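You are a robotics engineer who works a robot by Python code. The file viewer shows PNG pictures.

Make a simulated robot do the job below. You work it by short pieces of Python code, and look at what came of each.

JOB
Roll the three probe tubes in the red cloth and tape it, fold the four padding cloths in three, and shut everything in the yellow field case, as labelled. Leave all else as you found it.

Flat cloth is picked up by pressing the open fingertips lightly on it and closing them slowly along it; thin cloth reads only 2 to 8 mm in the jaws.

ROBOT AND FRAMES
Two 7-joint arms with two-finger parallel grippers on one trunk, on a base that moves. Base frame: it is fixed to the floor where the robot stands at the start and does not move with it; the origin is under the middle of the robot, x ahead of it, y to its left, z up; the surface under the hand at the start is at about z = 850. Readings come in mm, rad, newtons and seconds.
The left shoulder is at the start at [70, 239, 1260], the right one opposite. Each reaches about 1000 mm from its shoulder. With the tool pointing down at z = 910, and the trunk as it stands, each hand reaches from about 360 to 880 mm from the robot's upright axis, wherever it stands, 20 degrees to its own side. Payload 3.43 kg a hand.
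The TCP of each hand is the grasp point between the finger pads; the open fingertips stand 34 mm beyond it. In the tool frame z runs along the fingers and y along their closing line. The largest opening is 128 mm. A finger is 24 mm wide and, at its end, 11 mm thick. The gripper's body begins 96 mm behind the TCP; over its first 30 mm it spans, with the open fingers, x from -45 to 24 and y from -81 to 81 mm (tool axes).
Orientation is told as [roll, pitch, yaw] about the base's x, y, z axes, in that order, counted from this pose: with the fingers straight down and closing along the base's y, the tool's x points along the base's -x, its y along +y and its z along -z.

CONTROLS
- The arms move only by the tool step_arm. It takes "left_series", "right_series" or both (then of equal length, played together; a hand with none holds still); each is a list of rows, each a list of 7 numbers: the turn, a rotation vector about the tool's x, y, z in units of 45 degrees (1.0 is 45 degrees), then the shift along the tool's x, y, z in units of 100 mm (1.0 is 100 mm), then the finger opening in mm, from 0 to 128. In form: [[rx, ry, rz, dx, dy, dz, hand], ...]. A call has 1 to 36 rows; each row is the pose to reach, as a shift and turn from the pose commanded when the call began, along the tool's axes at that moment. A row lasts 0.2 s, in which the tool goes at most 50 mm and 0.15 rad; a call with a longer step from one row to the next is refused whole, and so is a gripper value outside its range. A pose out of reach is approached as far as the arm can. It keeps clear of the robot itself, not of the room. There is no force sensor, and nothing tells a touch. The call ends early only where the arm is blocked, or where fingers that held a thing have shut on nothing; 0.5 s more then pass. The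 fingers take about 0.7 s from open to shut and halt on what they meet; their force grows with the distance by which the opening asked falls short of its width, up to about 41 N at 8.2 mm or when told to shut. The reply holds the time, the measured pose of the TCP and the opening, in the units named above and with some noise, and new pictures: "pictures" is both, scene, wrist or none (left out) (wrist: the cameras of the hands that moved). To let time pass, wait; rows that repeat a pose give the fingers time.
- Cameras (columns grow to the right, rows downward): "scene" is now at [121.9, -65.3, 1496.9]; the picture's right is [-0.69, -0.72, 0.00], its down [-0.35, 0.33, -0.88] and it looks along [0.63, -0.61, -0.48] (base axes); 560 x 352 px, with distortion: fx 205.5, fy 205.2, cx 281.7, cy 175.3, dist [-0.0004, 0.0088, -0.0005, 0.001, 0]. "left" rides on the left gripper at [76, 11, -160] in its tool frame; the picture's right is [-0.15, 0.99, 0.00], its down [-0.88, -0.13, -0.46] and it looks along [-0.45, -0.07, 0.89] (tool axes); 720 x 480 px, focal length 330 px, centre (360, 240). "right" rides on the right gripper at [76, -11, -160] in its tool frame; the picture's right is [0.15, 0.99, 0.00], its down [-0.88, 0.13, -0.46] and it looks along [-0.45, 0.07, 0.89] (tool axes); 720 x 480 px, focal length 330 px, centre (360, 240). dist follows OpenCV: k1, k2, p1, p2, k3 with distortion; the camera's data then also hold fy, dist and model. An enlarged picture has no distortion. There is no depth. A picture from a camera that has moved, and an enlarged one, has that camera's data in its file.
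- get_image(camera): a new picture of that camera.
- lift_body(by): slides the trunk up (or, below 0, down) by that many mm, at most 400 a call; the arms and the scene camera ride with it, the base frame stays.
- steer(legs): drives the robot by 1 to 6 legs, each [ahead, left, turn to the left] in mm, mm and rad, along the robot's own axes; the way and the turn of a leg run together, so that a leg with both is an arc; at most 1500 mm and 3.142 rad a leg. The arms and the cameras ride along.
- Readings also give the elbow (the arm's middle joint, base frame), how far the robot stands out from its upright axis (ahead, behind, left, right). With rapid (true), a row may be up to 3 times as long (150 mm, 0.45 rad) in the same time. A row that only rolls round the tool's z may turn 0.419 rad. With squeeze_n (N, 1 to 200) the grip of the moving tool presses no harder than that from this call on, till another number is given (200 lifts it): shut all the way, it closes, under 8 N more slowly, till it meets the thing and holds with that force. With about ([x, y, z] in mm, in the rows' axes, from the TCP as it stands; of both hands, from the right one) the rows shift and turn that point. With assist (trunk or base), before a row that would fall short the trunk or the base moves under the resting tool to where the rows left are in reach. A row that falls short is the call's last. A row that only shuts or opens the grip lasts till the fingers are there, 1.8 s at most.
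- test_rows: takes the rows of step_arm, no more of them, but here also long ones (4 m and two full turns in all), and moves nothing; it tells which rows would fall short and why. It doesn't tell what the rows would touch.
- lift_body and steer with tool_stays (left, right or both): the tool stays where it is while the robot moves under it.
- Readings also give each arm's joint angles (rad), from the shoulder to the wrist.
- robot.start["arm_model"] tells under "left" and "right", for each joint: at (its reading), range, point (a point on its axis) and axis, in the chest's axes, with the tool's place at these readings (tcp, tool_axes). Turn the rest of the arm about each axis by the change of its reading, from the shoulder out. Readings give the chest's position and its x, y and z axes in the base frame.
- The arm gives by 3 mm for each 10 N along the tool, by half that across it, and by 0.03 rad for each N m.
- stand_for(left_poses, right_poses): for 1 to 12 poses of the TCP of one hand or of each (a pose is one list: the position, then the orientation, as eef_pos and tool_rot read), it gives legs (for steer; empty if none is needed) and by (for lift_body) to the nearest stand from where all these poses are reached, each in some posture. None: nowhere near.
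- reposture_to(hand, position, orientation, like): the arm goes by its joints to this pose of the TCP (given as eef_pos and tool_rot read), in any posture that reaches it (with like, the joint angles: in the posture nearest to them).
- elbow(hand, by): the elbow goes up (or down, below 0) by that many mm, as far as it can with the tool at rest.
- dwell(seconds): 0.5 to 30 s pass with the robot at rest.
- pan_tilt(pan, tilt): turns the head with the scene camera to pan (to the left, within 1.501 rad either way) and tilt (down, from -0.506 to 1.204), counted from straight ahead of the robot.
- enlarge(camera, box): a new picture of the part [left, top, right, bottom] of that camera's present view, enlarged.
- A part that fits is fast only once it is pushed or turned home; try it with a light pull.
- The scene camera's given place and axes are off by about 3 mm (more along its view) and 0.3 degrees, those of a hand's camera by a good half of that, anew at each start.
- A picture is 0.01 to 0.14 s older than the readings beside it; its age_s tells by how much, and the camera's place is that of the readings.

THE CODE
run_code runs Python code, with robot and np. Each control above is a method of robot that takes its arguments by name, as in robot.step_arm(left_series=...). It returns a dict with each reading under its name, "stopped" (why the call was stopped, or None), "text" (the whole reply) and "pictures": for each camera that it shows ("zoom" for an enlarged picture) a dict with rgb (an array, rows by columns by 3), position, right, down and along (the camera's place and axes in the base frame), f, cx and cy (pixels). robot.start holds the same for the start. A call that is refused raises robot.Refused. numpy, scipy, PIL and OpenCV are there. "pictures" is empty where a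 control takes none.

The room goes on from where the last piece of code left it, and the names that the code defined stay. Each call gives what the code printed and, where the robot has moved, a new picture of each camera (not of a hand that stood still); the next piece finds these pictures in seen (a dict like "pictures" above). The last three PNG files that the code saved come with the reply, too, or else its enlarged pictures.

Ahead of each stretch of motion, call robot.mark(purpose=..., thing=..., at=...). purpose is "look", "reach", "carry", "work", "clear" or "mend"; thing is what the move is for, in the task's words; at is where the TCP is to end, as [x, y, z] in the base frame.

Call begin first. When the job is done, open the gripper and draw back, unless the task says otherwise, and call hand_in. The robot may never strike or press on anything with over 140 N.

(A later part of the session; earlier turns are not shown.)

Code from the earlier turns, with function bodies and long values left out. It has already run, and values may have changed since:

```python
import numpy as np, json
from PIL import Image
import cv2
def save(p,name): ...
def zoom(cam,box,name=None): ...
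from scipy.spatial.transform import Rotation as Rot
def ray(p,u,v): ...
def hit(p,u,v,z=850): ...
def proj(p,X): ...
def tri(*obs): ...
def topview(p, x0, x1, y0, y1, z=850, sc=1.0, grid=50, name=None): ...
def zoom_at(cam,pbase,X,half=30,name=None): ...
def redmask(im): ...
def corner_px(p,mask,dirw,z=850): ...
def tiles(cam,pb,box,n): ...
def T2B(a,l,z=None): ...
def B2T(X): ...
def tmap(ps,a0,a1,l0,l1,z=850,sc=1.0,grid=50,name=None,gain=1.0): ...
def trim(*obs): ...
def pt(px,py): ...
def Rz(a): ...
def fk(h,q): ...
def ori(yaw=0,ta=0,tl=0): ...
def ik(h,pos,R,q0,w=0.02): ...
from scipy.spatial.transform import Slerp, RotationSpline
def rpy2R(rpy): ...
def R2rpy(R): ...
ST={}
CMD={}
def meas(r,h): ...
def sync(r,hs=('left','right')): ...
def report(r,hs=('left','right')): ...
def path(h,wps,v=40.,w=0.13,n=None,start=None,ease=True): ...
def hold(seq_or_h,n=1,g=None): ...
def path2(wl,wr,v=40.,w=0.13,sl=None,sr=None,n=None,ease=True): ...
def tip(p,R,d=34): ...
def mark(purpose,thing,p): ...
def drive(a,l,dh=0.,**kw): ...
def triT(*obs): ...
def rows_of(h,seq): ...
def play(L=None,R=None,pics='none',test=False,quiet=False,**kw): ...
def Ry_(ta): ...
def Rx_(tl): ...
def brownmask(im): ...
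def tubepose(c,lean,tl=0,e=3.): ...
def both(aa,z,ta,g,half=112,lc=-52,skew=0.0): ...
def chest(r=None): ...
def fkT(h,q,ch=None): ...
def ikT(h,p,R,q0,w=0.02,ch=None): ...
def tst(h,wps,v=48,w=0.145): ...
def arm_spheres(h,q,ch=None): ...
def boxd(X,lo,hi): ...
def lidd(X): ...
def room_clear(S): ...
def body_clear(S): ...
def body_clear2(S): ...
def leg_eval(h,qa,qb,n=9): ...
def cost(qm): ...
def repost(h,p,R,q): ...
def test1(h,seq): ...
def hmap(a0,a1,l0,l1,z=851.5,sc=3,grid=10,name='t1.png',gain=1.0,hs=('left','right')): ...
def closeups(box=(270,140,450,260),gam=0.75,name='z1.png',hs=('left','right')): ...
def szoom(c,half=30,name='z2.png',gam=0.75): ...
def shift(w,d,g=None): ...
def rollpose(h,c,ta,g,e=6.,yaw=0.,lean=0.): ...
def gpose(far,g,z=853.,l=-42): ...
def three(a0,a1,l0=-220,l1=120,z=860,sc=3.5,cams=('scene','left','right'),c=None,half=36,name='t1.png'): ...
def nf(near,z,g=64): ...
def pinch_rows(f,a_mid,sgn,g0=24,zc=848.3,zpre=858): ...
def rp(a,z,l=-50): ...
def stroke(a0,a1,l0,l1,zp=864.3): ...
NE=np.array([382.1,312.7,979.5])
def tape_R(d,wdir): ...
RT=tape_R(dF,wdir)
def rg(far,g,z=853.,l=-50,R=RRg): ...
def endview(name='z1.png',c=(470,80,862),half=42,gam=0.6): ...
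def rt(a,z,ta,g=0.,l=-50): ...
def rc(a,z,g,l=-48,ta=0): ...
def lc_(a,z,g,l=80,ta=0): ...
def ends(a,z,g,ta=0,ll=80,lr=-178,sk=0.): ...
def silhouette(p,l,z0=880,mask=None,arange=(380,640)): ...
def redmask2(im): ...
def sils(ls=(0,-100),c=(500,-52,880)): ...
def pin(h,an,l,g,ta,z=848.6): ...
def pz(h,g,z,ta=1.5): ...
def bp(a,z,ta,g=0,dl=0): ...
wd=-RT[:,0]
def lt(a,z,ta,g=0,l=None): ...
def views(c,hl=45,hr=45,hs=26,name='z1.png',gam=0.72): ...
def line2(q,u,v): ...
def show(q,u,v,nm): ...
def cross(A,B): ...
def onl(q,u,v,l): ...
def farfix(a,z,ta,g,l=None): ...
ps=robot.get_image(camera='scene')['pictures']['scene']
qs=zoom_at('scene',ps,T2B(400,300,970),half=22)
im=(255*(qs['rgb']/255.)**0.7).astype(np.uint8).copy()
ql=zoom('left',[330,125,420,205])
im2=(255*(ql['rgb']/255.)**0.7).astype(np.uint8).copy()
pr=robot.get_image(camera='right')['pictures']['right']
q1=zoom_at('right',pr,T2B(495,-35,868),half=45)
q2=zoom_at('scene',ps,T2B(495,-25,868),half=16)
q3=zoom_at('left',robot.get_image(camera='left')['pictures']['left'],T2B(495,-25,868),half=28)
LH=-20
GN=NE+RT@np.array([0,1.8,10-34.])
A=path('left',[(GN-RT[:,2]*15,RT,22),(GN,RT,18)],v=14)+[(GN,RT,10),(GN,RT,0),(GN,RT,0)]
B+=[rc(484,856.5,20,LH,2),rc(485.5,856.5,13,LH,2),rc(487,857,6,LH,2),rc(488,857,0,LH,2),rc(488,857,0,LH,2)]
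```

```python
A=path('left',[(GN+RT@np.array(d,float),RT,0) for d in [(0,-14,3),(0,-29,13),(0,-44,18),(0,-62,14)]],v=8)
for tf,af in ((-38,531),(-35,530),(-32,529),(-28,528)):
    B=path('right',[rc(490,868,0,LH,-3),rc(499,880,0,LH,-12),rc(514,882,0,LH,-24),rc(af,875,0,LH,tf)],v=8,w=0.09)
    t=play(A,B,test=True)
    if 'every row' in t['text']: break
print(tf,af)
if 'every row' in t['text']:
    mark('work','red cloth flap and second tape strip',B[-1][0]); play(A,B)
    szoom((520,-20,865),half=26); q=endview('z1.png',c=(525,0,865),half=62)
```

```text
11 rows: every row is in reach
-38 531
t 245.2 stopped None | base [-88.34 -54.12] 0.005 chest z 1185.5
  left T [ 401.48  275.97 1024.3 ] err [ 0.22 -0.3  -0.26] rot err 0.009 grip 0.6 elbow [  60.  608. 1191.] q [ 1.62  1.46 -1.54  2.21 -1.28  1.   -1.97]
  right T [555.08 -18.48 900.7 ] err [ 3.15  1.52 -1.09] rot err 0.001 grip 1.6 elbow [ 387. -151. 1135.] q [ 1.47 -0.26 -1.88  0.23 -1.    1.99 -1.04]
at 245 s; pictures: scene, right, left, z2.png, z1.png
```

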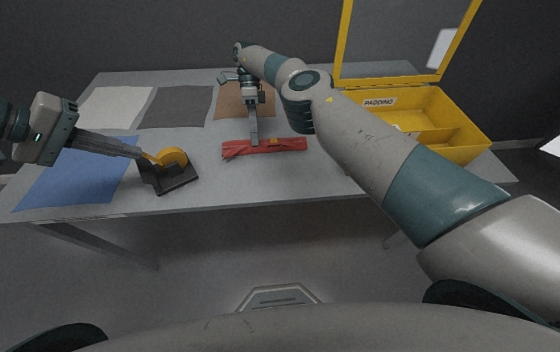

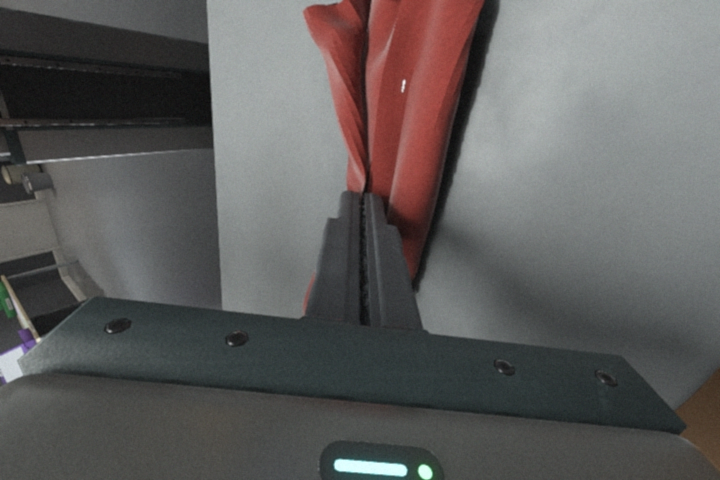

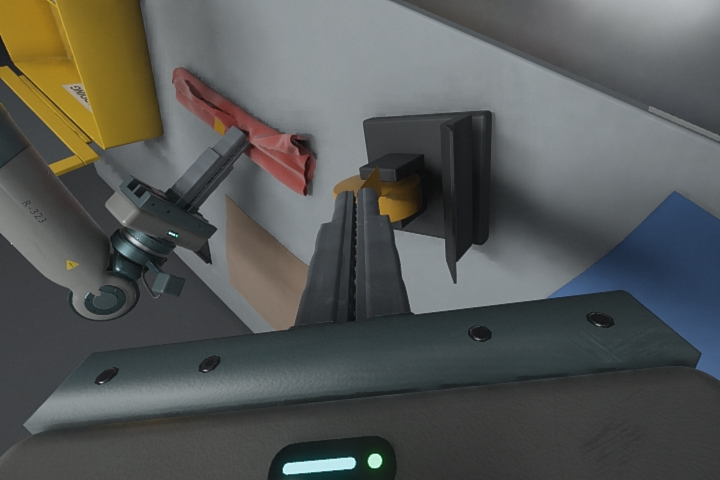

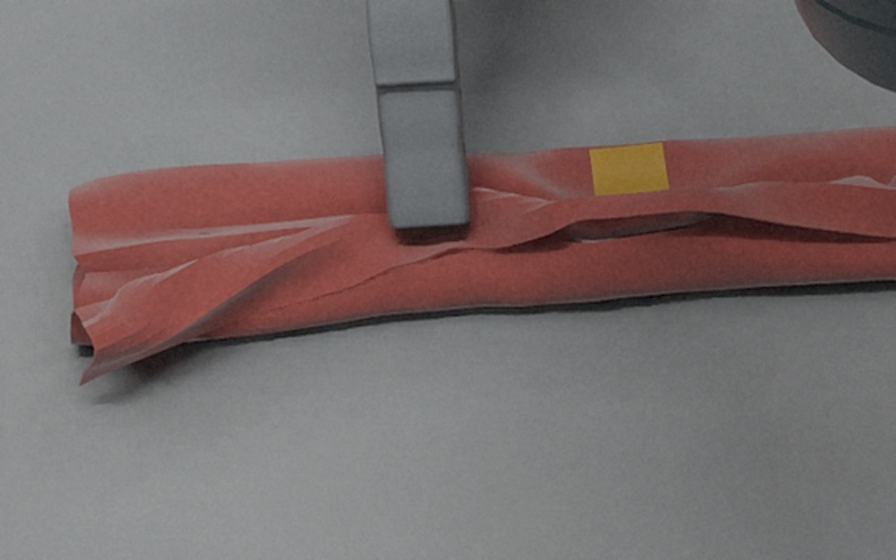

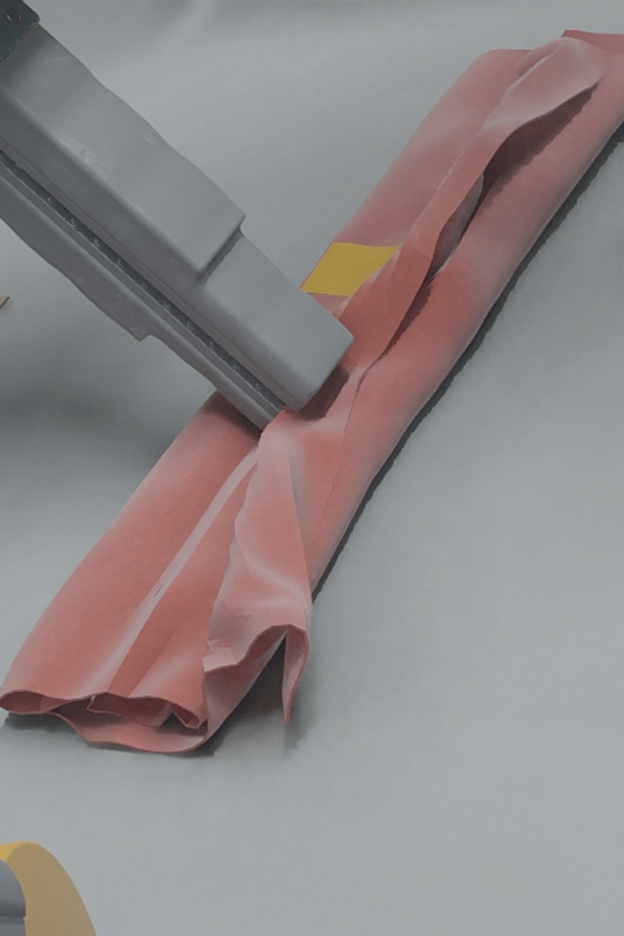

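```python
B=path('right',[rc(524,875,0,LH,-32)],v=4,w=0.04)
p0=CMD['left'][0]; LT2=38; H=lt(490,955,50,0,LT2)
sl=Slerp([0,1],Rot.from_matrix([RT,H[1]]))
A=path('left',[(p0+np.array([2,-4,36.]),sl(0.08).as_matrix(),0),(np.array([470,185,1052.]),sl(0.45).as_matrix(),0),(np.array([475,90,1010.]),sl(0.82).as_matrix(),0),H],v=36,w=0.13)
q=ST['r']['left_joint angles']
for p,R,g in A[1::2]+A[-1:]:
    q,ep,er,pts=ikT('left',p,R,q); print(p.round(0),(p+92*R[:,2]).round(0),q.round(2),round(ep,1),round(er,3))
t=play(A,B,test=True)
if 'every row' in t['text']:
    mark('carry','second tape strip',H[0]); play(A,B)
    Q=views((525,15,872),85,85,30)
```

```text
[ 403.  272. 1061.] [435. 224. 989.] [ 1.68  1.45 -1.5   2.24 -1.31  1.04 -1.81] 0.0 0.0
[ 450.  223. 1057.] [496. 183. 988.] [ 1.65  1.3  -1.5   2.31 -1.7   0.97 -1.24] 0.0 0.0
[ 472.  159. 1045.] [530. 131. 980.] [ 1.56  1.07 -1.46  2.41 -2.13  1.16 -0.62] 0.0 0.0
[ 475.   98. 1014.] [541.  84. 952.] [ 1.46  0.79 -1.49  2.46 -2.44  1.53 -0.15] 0.0 0.0
[466.  45. 982.] [536.  44. 923.] [ 1.38  0.53 -1.54  2.43 -2.59  1.85  0.12] 0.0 0.0
[464.  38. 977.] [534.  38. 918.] [ 1.36  0.49 -1.55  2.42 -2.61  1.89  0.16] 0.0 0.0
11 rows: every row is in reach
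t 248.6 stopped None | base [-88.34 -54.12] 0.005 chest z 1185.2
  left T [464.28  37.35 977.5 ] err [ 0.32 -0.65  0.65] rot err 0.007 grip 0.6 elbow [ 373.  361. 1149.] q [ 1.49  0.49 -1.67  2.44 -2.56  1.83  0.28]
  right T [542.82 -20.31 902.7 ] err [ 0.8  -0.31 -1.13] rot err 0.004 grip 1.6 elbow [ 411. -238. 1168.] q [ 1.55 -0.05 -1.84  0.77 -0.99  1.76 -0.76]
at 249 s; pictures: scene, right, left, z1_left.png, z1_right.png, z1_scene.png
```

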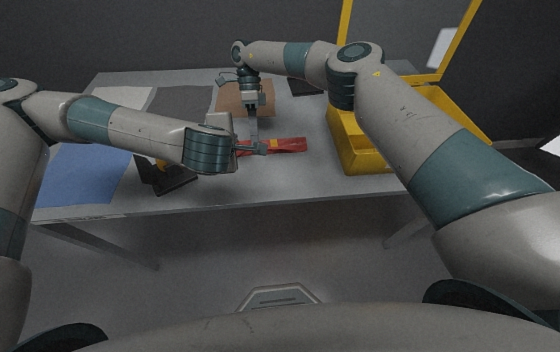

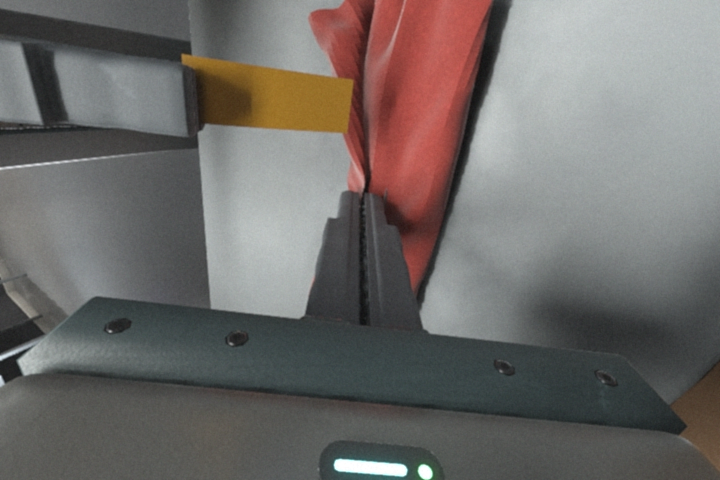

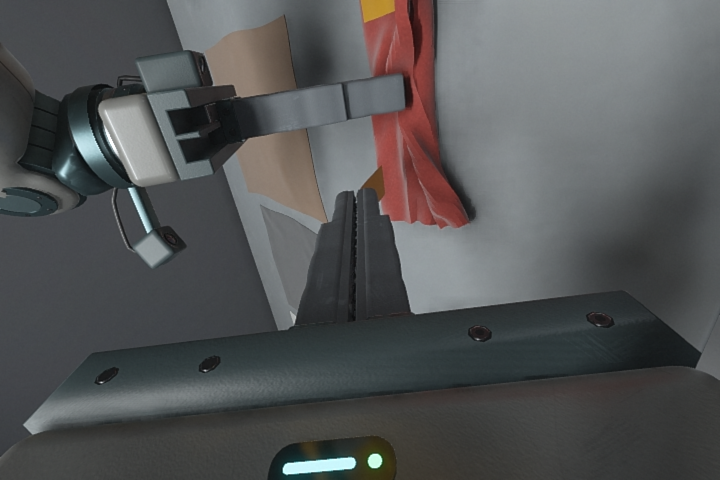

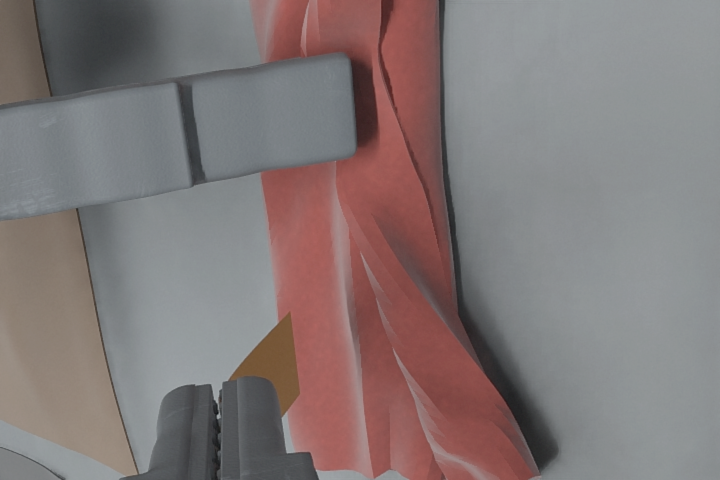

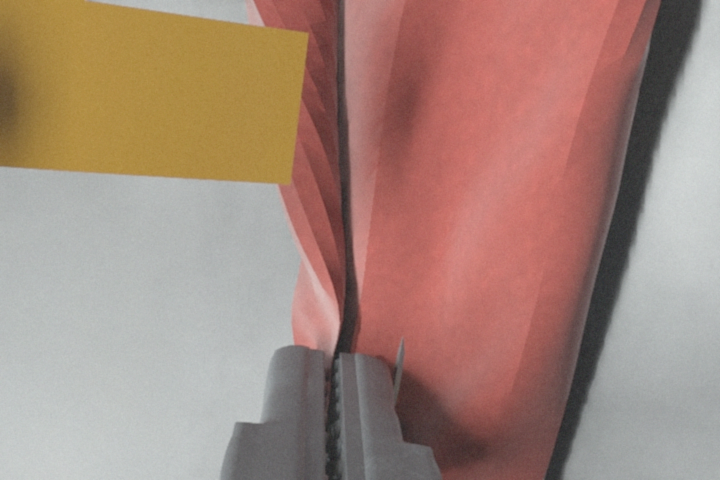

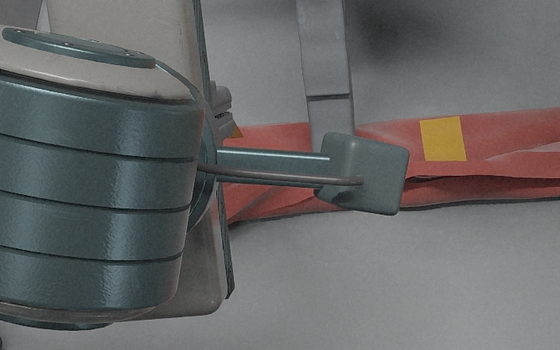

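```python
ql,qr=Q['left'],Q['right']
print('tape corner',triT((ql,291,313),(qr,291,184)),triT((ql,300,394),(qr,308,33)))
def curve_tri(qa,pa,qb,pb):
    # pa, pb: polylines; for each point of pa find the point of pb whose ray meets best
    pb=np.array(pb,float); s=np.linspace(0,len(pb)-1,200); pbi=np.c_[np.interp(s,range(len(pb)),pb[:,0]),np.interp(s,range(len(pb)),pb[:,1])]
    out=[]
    for u,v in pa:
        best=min((tri((qa,u,v),(qb,x,y)) for x,y in pbi),key=lambda r:r[1][0]) if False else None
        res=[tri((qa,u,v),(qb,x,y)) for x,y in pbi]
        e=[]
        o,d=ray(qa,u,v)
        for X,_ in res: e.append(np.linalg.norm((np.eye(3)-np.outer(d,d))@(X-o)))
        i=int(np.argmin(e)); out.append(B2T(res[i][0]).round(1)); print((u,v),out[-1],round(e[i],1))
    return out
print('ridge'); curve_tri(ql,[(340,200),(362,252),(378,305),(395,352),(415,400)],qr,[(339,340),(343,260),(341,180),(338,100),(337,0)])
print('near sil'); curve_tri(ql,[(450,240),(457,300),(478,360),(505,405)],qr,[(293,330),(301,262),(280,186),(262,90),(248,0)])
print('crest'); curve_tri(ql,[(345,250),(354,320),(360,380)],qr,[(360,310),(368,230),(383,120),(402,10)])
print('far'); curve_tri(ql,[(270,230),(277,300),(285,400)],qr,[(548,470),(590,300),(625,150),(657,10)])
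print('hem edge', [onl(ql,u,v,l) for u,v,l in ((415,170,-3),(435,240,10),(457,310,25))])
```

```text
tape corner (array([525.3,  28.1, 901.2]), [0.0, 0.0]) (array([525.3,  52. , 901.3]), [0.2, 0.2])
ridge
(340, 200) [526.    2.8 877.7] 0.0
(362, 252) [521.9  17.5 874.8] 0.0
(378, 305) [518.1  32.5 873.9] 0.1
(395, 352) [514.2  46.6 872.4] 0.0
(415, 400) [509.9  59.7 870.1] 1.8
near sil
(450, 240) [500.1  15.9 863.3] 0.0
(457, 300) [495.9  31.1 866.5] 0.0
(478, 360) [489.6  47.3 866.3] 0.1
(505, 405) [483.3  57.8 863.4] 2.5
crest
(345, 250) [528.2  17.3 875.1] 0.0
(354, 320) [527.4  37.8 874.7] 0.0
(360, 380) [527.4  56.8 874.3] 0.1
far
(270, 230) [572.4  15.8 863.7] 0.1
(277, 300) [571.8  38.5 864.9] 0.0
(285, 400) [570.  68. 869.] 4.5
hem edge [array([507.9,  -3. , 867. ]), array([486.4,  10. , 886.4]), array([476.4,  25. , 891.7])]
at 249 s; pictures: none, as the robot has not moved
```

```python
LT1=27
W=[lt(524,932,50),lt(529,917,50),lt(518,902,48),lt(506,886,44),lt(502,875,40),lt(502.5,869,38)]
A=path('left',W,v=10,w=0.09)
t=play(A,test=True)
if 'every row' in t['text']:
    mark('work','second tape strip on the roll',W[-1][0]); play(A)
    Q=views((528,25,872),60,75,0)
```

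```text
12 rows: every row is in reach
t 251.9 stopped None | base [-88.34 -54.12] 0.005 chest z 1185.5
  left T [481.62  26.49 896.  ] err [ 0.05 -0.51  0.21] rot err 0.003 grip 0.6 elbow [ 372.  358. 1132.] q [ 1.45  0.48 -1.76  2.25 -2.46  1.61  0.24]
at 252 s; pictures: scene, left, z1_left.png, z1_right.png
```

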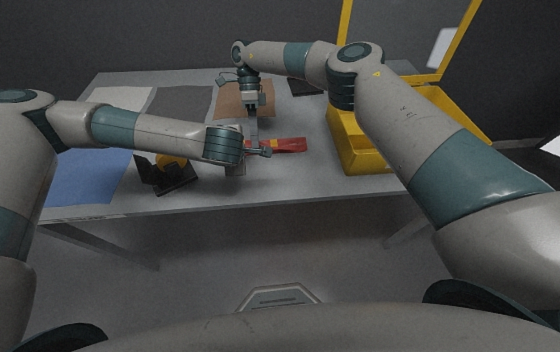

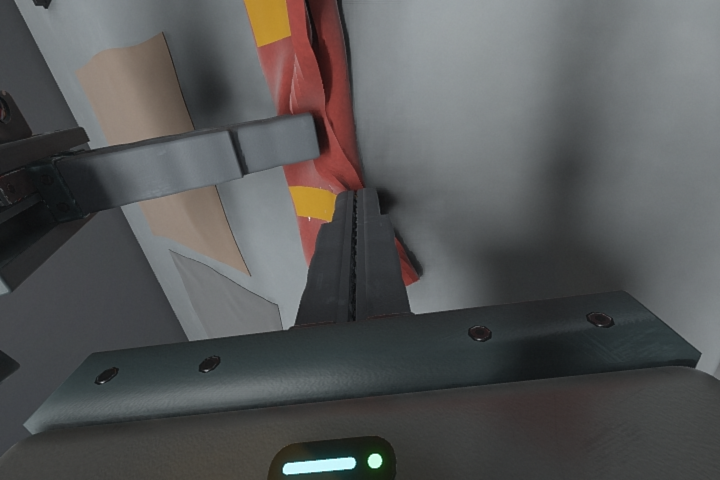

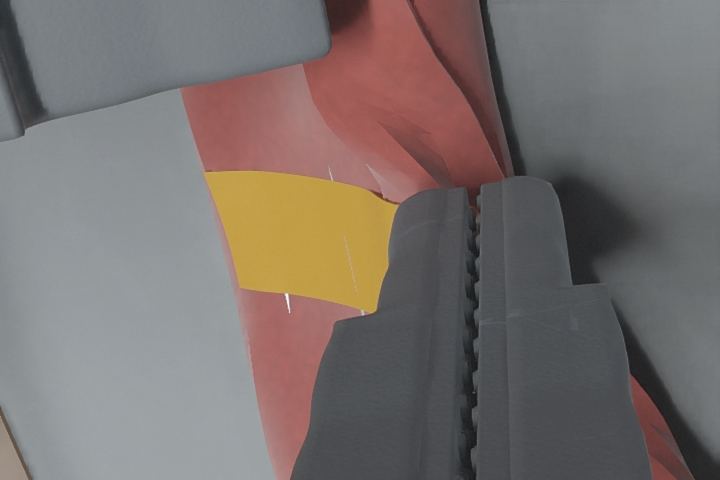

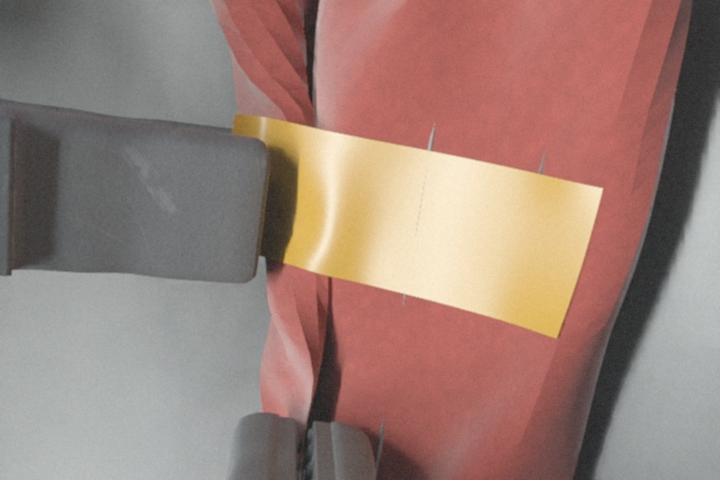

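```python
A=[farfix(503,867.5,35,0),farfix(503,867.5,32,6),farfix(503,867.5,30,13),farfix(503,867.5,30,13)]
A+=path('left',[farfix(502,876,32,15),farfix(503,890,36,15)],v=8,start=A[-1])
mark('work','second tape strip on the roll',A[-1][0]); play(A)
Q=views((522,25,870),55,70,0)
```

```text
t 254.0 stopped None | base [-88.34 -54.12] 0.005 chest z 1185.5
  left T [477.29  26.71 912.3 ] err [ 0.35 -0.29 -0.8 ] rot err 0.004 grip 15.7 elbow [ 373.  360. 1144.] q [ 1.48  0.49 -1.72  2.26 -2.37  1.62  0.23]
at 254 s; pictures: scene, left, z1_left.png, z1_right.png
```

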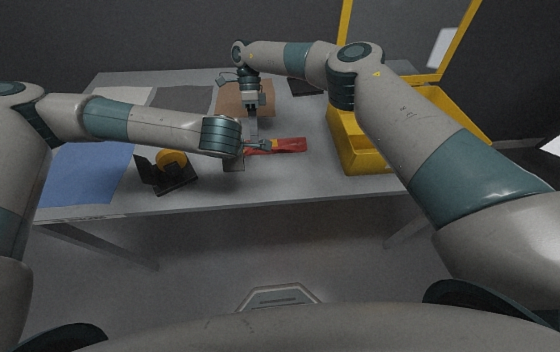

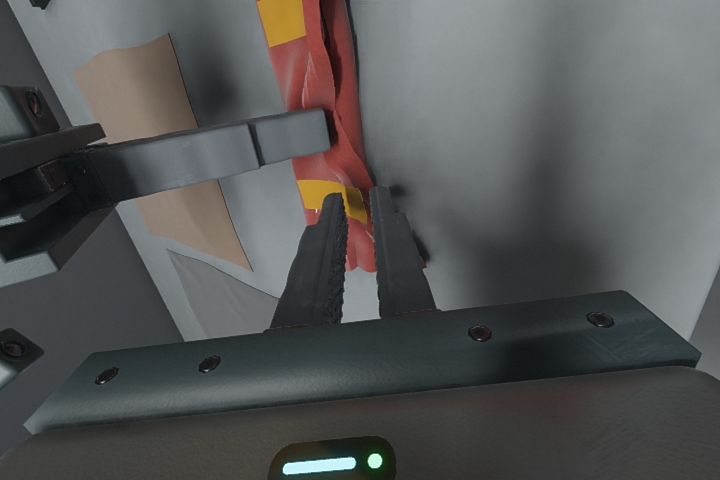

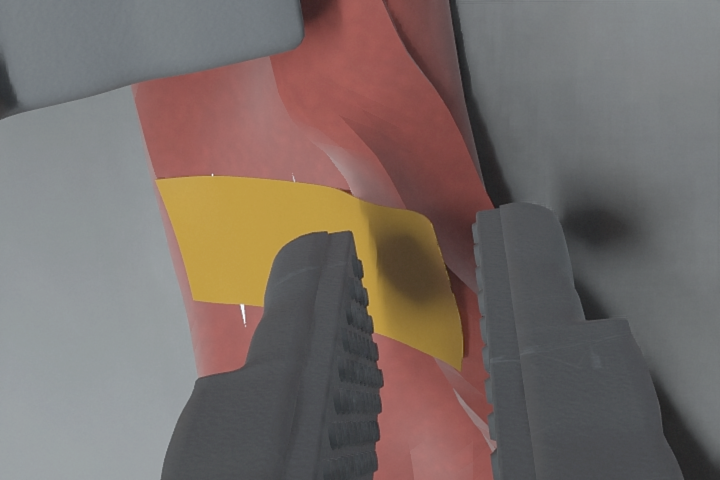

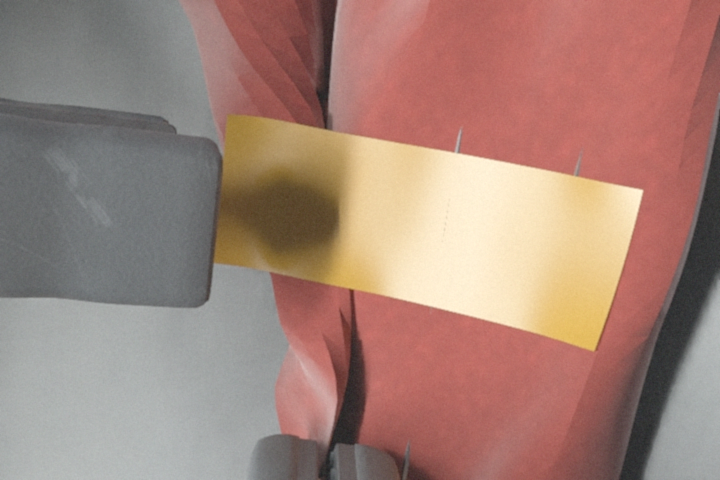

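```python
ql,qr=Q['left'],Q['right']
print('far end',triT((ql,157,180),(qr,596,351)),triT((ql,194,300),(qr,643,190)))
print('near end',triT((ql,462,372),(qr,228,114)),triT((ql,432,217),(qr,213,262)))
print('ridge',triT((ql,353,194),(qr,353,289)))
print('tube edges',triT((ql,243,305),(qr,576,177)),triT((ql,295,183),(qr,433,305)))
```

```text
far end (array([566.4,  17.5, 870.2]), [0.1, 0.1]) (array([566.6,  41.3, 868. ]), [0.0, 0.0])
near end (array([498.5,  40.9, 878.7]), [0.0, 0.0]) (array([499.1,  16.5, 879.3]), [0.5, 0.5])
ridge (array([521.9,  17. , 869.9]), [0.3, 0.3])
tube edges (array([555.5,  41.3, 866.7]), [0.2, 0.2]) (array([536.3,  17.2, 867.4]), [0.1, 0.1])
at 254 s; pictures: none, as the robot has not moved
```

```python
LT1=29
mark('work','second tape strip on the roll',lt(502,860,25)[0])
A=path('left',[lt(499,893,30,6),lt(502,890,26,0)],v=5)
A+=path('left',[lt(503,875,25,0),lt(502,860,25,0)],v=7,start=A[-1]); A+=[A[-1]]*2
play(A)
Q=views((515,25,866),50,65,0,name='z0.png')
```

```text
t 256.3 stopped None | base [-88.34 -54.12] 0.005 chest z 1183.0
  left T [488.    28.93 891.  ] err [ 0.36 -0.07  0.19] rot err 0.003 grip 0.0 elbow [ 371.  364. 1144.] q [ 1.48  0.5  -1.69  2.13 -2.17  1.51  0.1 ]
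at 256 s; pictures: scene, left, z0_left.png, z0_right.png
```

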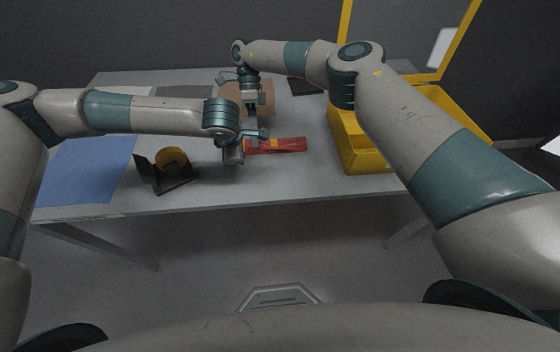

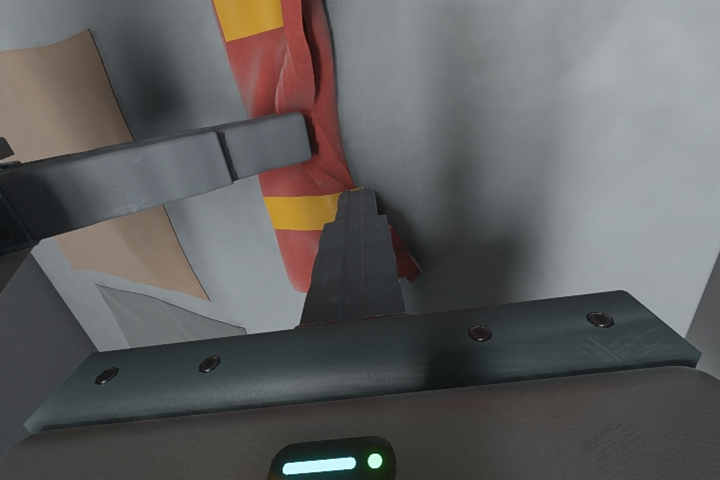

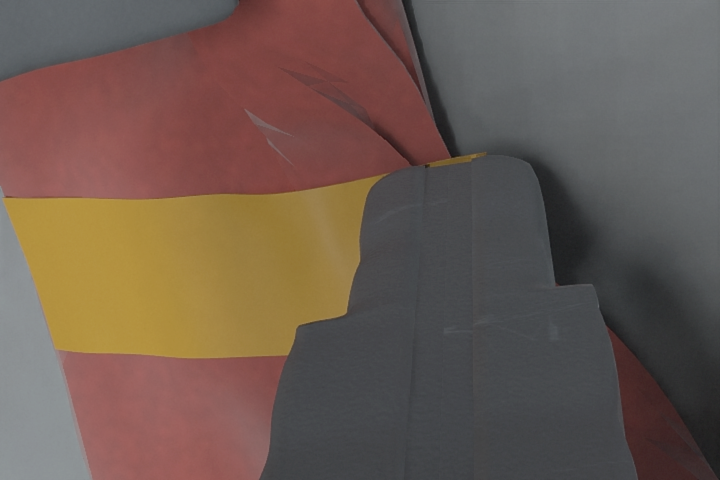

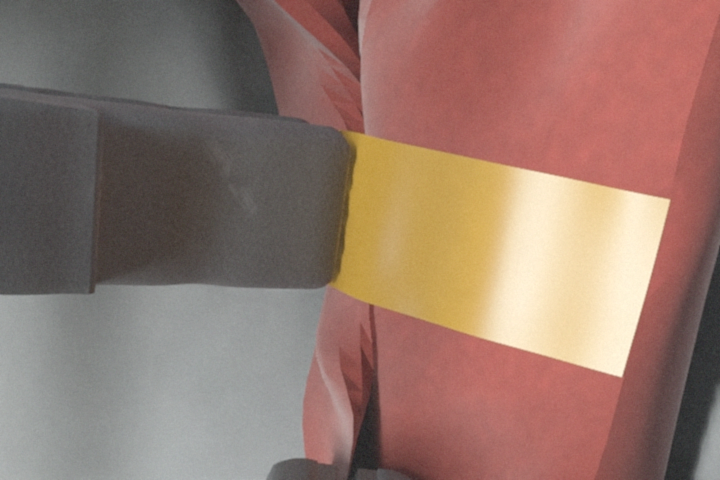

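```python
A=[lt(505,860,25,0),lt(506.5,860,25,0),lt(506.5,860,25,0)]
play(A)
A=path('left',[lt(502,868,25,0),lt(503,892,28,0)],v=10)
Rp0,Rr0,_=CMD['right']; nrm=np.array([-np.cos(np.radians(32)),0,np.sin(np.radians(32))])
rel=[tuple(CMD['right'])]*2+[(Rp0+nrm*g/2,Rr0,g) for g in (7,14,20)]
back=path('right',[(Rp0+nrm*12-Rr0[:,2]*16+np.array([0,-4,4]),Rr0,22),rc(535,925,22,-85,-26)],v=18,w=0.1,start=rel[-1])
mark('clear','red cloth roll',back[-1][0])
play(A,rel+back)
Q=views((525,-25,868),110,100,0,name='z0.png')
szoom((525,-45,865),half=36)
```

```text
t 257.5 stopped None | base [-88.34 -54.12] 0.005 chest z 1182.9
  left T [492.24  29.   890.3 ] err [ 0.11  0.   -0.51] rot err 0.003 grip 0.0 elbow [ 371.  364. 1144.] q [ 1.48  0.5  -1.69  2.11 -2.16  1.51  0.09]
t 260.3 stopped None | base [-88.34 -54.12] 0.005 chest z 1182.9
  left T [487.35  28.64 921.5 ] err [ 0.31 -0.36 -0.52] rot err 0.003 grip 0.0 elbow [ 372.  365. 1160.] q [ 1.52  0.5  -1.67  2.17 -2.16  1.56  0.12]
  right T [550.02 -85.64 954.5 ] err [ 0.12 -0.64 -1.06] rot err 0.007 grip 22.4 elbow [ 413. -323. 1216.] q [ 1.67  0.15 -1.82  1.05 -1.02  1.71 -0.69]
at 260 s; pictures: scene, right, left, z0_left.png, z0_right.png, z2.png
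```

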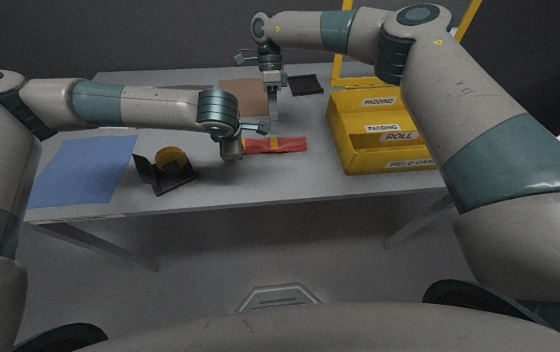

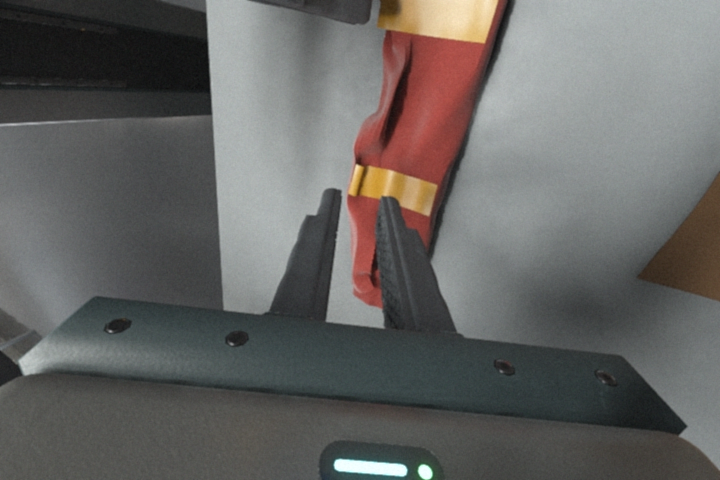

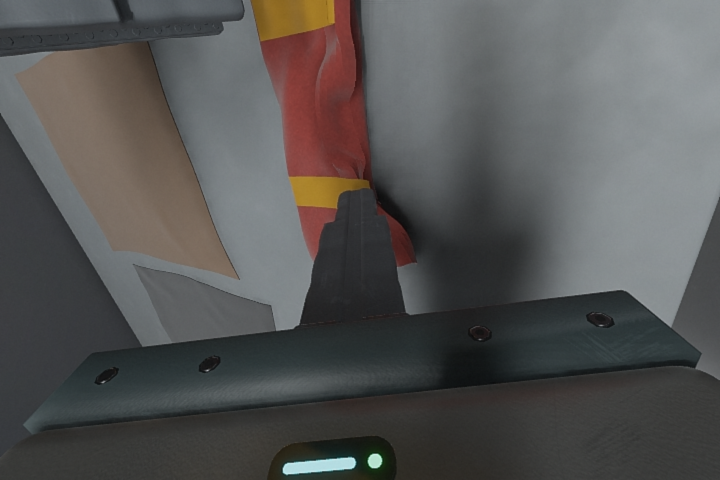

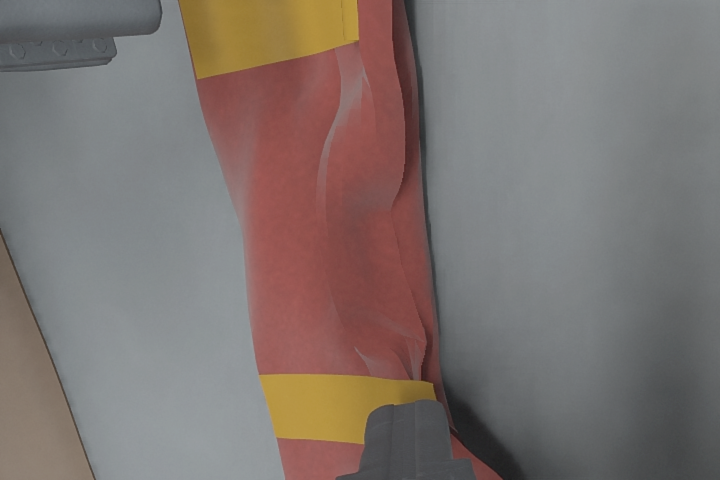

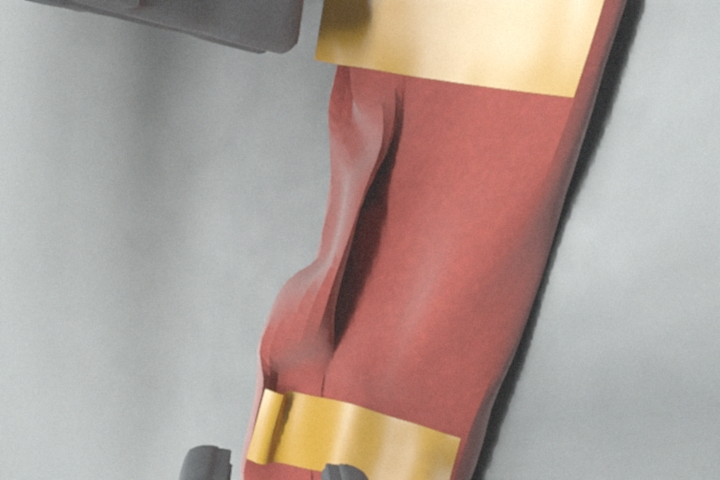

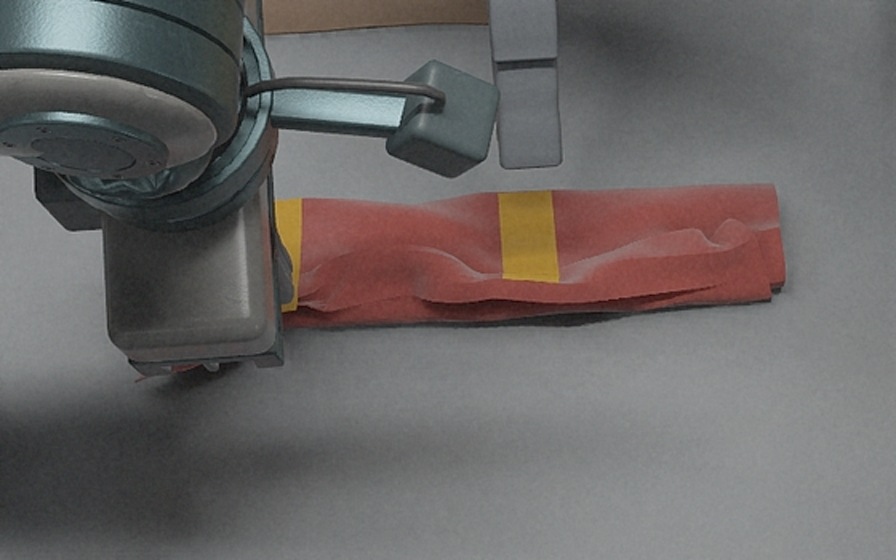

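```python
pr=robot.get_image(camera='right')['pictures']['right']; pl=robot.get_image(camera='left')['pictures']['left']; ps=robot.get_image(camera='scene')['pictures']['scene']
a=zoom_at('right',pr,T2B(512,-88,870),half=28); b=zoom_at('right',pr,T2B(510,22,870),half=38)
c=zoom_at('left',pl,T2B(512,-82,870),half=38); d=zoom_at('left',pl,T2B(510,18,870),half=24)
G=lambda x,g=0.7:(255*(x/255.)**g).astype(np.uint8)
Image.fromarray(np.vstack([np.hstack([G(a['rgb'],1.0),G(b['rgb'],1.0)]),np.hstack([G(c['rgb']),G(d['rgb'])])])).save('z1.png')
e=zoom_at('scene',ps,T2B(515,-85,868),half=10); Image.fromarray(G(cv2.resize(e['rgb'],None,fx=1.5,fy=1.5),0.6)).save('z2.png')
```

```text
at 260 s; pictures: z1.png, z2.png
```

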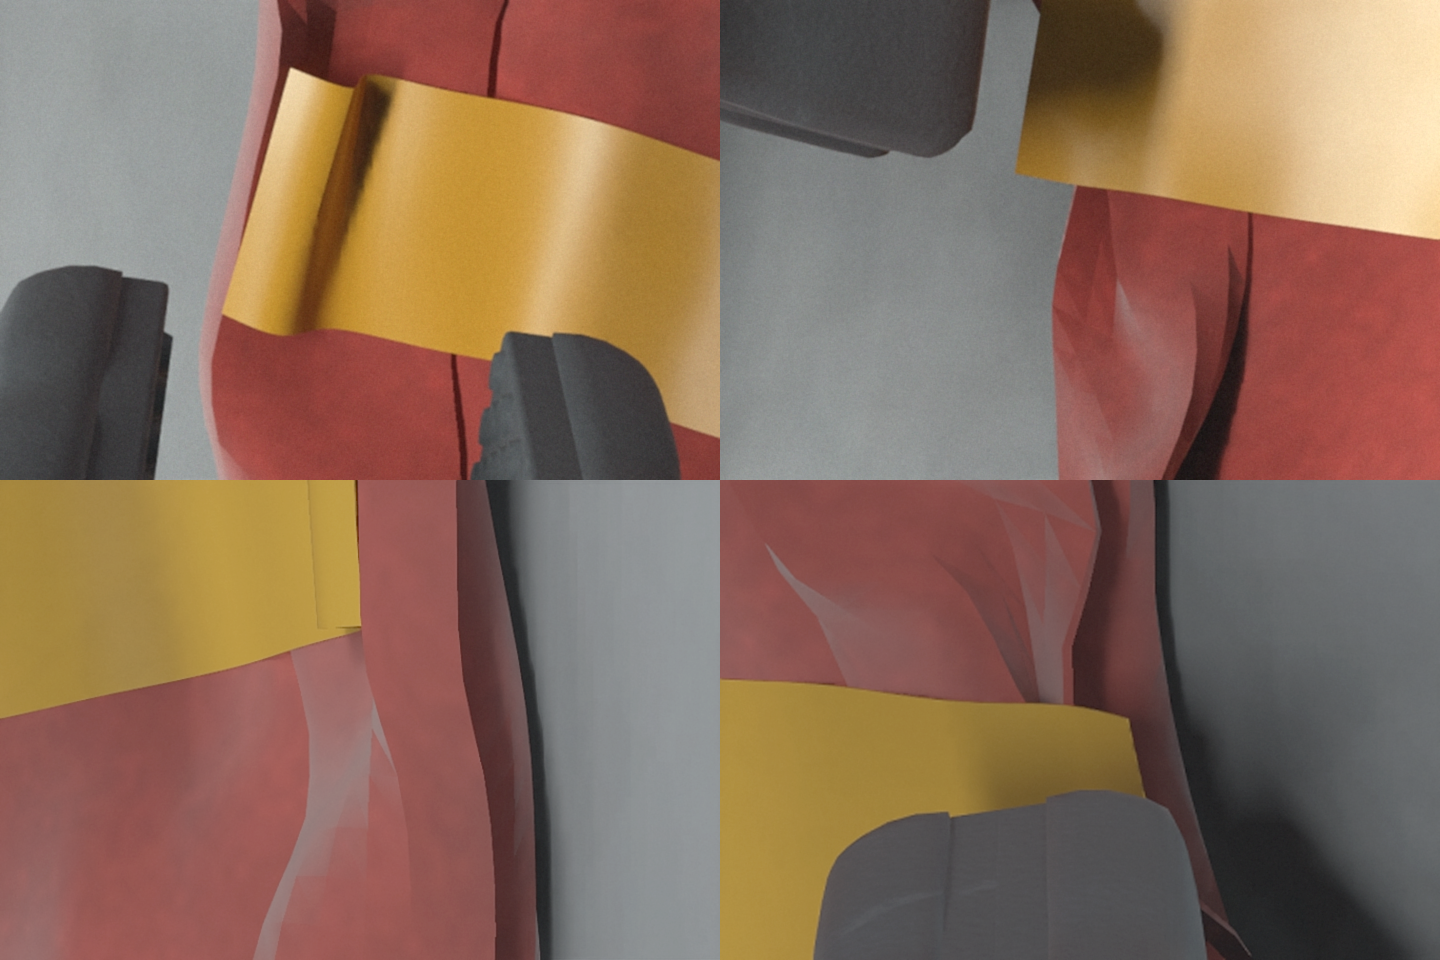

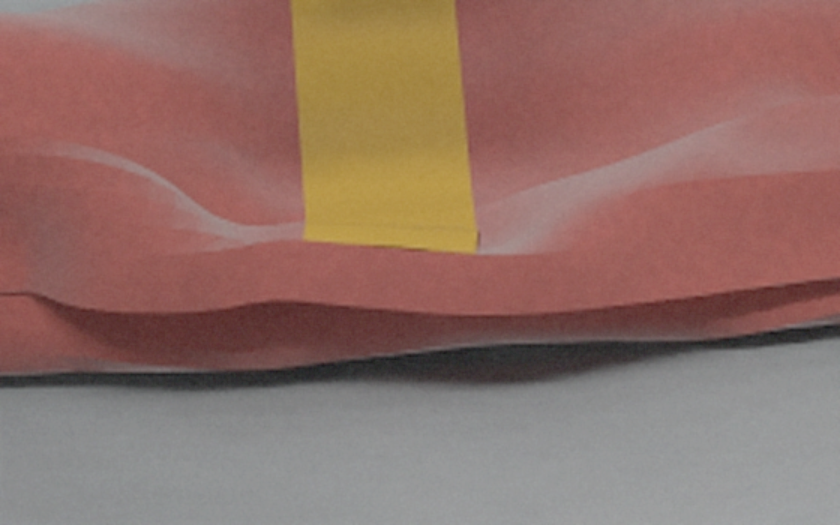

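```python
B=path('right',[rc(600,945,24,-150,-12),rc(675,935,24,-162,0)],v=35)
A=[tuple(CMD['left'])]*2+path('left',[lt(528,892,16,6),lt(546,880,5,8),lt(546,867,3,8)],v=12); A+=[A[-1]]
mark('work','second tape strip on the roll',A[-1][0])
t=play(A,B,test=True)
if 'every row' in t['text']:
    play(A,B)
    A=path('left',[lt(548,890,3,10),lt(600,930,0,24,45),lt(675,935,0,24,54)],v=32)
    mark('reach','brown padding cloth',A[-1][0]); play(A)
    szoom((525,-45,865),half=36)
```

```text
10 rows: every row is in reach
t 263.1 stopped None | base [-88.34 -54.12] 0.005 chest z 1185.6
  left T [544.26  28.56 901.2 ] err [ 0.04 -0.44  0.25] rot err 0.003 grip 8.0 elbow [ 385.  335. 1157.] q [ 1.5   0.43 -1.59  1.67 -1.7   1.51 -0.33]
  right T [ 675.39 -163.11  968.4 ] err [ 0.39 -1.11 -0.6 ] rot err 0.007 grip 22.4 elbow [ 404. -368. 1245.] q [ 1.73  0.25 -1.86  1.04 -1.31  1.44 -0.81]
t 264.9 stopped None | base [-88.34 -54.12] 0.005 chest z 1185.6
  left T [675.51  54.37 968.5 ] err [ 0.51  0.37 -0.5 ] rot err 0.007 grip 25.3 elbow [ 405.  264. 1195.] q [ 1.59  0.26 -1.54  1.03 -1.57  1.61 -0.8 ]
at 265 s; pictures: scene, right, left, z2.png
```

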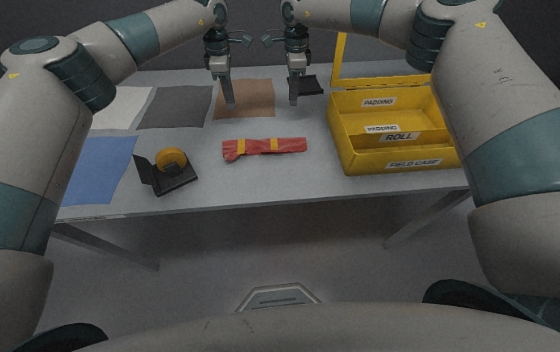

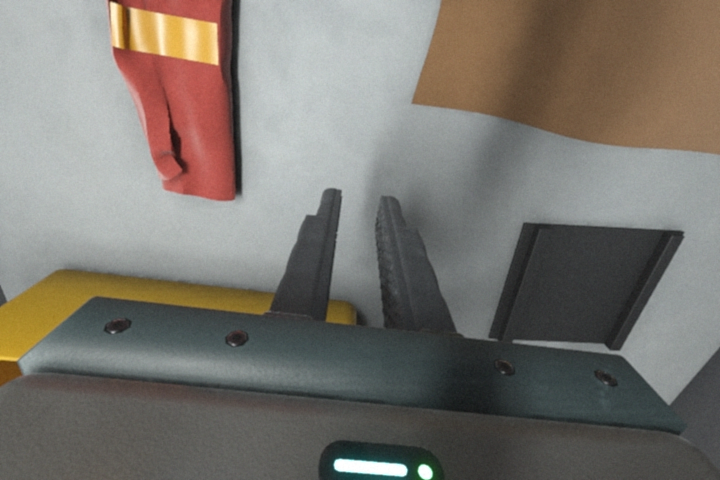

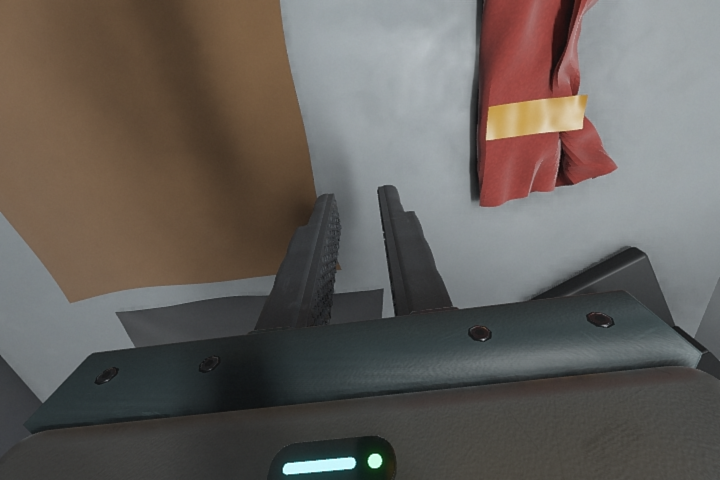

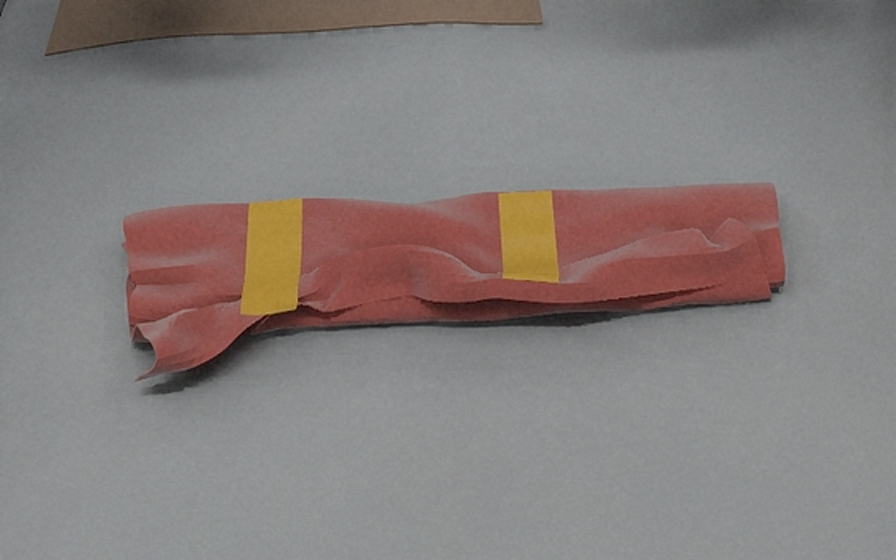

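```python
ps=robot.get_image(camera='scene')['pictures']['scene']
zs=[zoom_at('scene',ps,T2B(*c),half=h) for c,h in (((850,20,851),32),((820,300,851),34),((830,575,851),40),((500,530,851),52),((450,250,880),34))]
tmap([ps]+zs,330,1050,-200,750,z=851,sc=1.4,grid=50,name='t1.png',gain=1.6)
pl=robot.get_image(camera='left')['pictures']['left']; pr=robot.get_image(camera='right')['pictures']['right']
tmap([pr,pl],680,1020,-140,190,z=851,sc=2.4,grid=20,name='t2.png',gain=1.2)
```

```text
at 265 s; pictures: t1.png, t2.png
```

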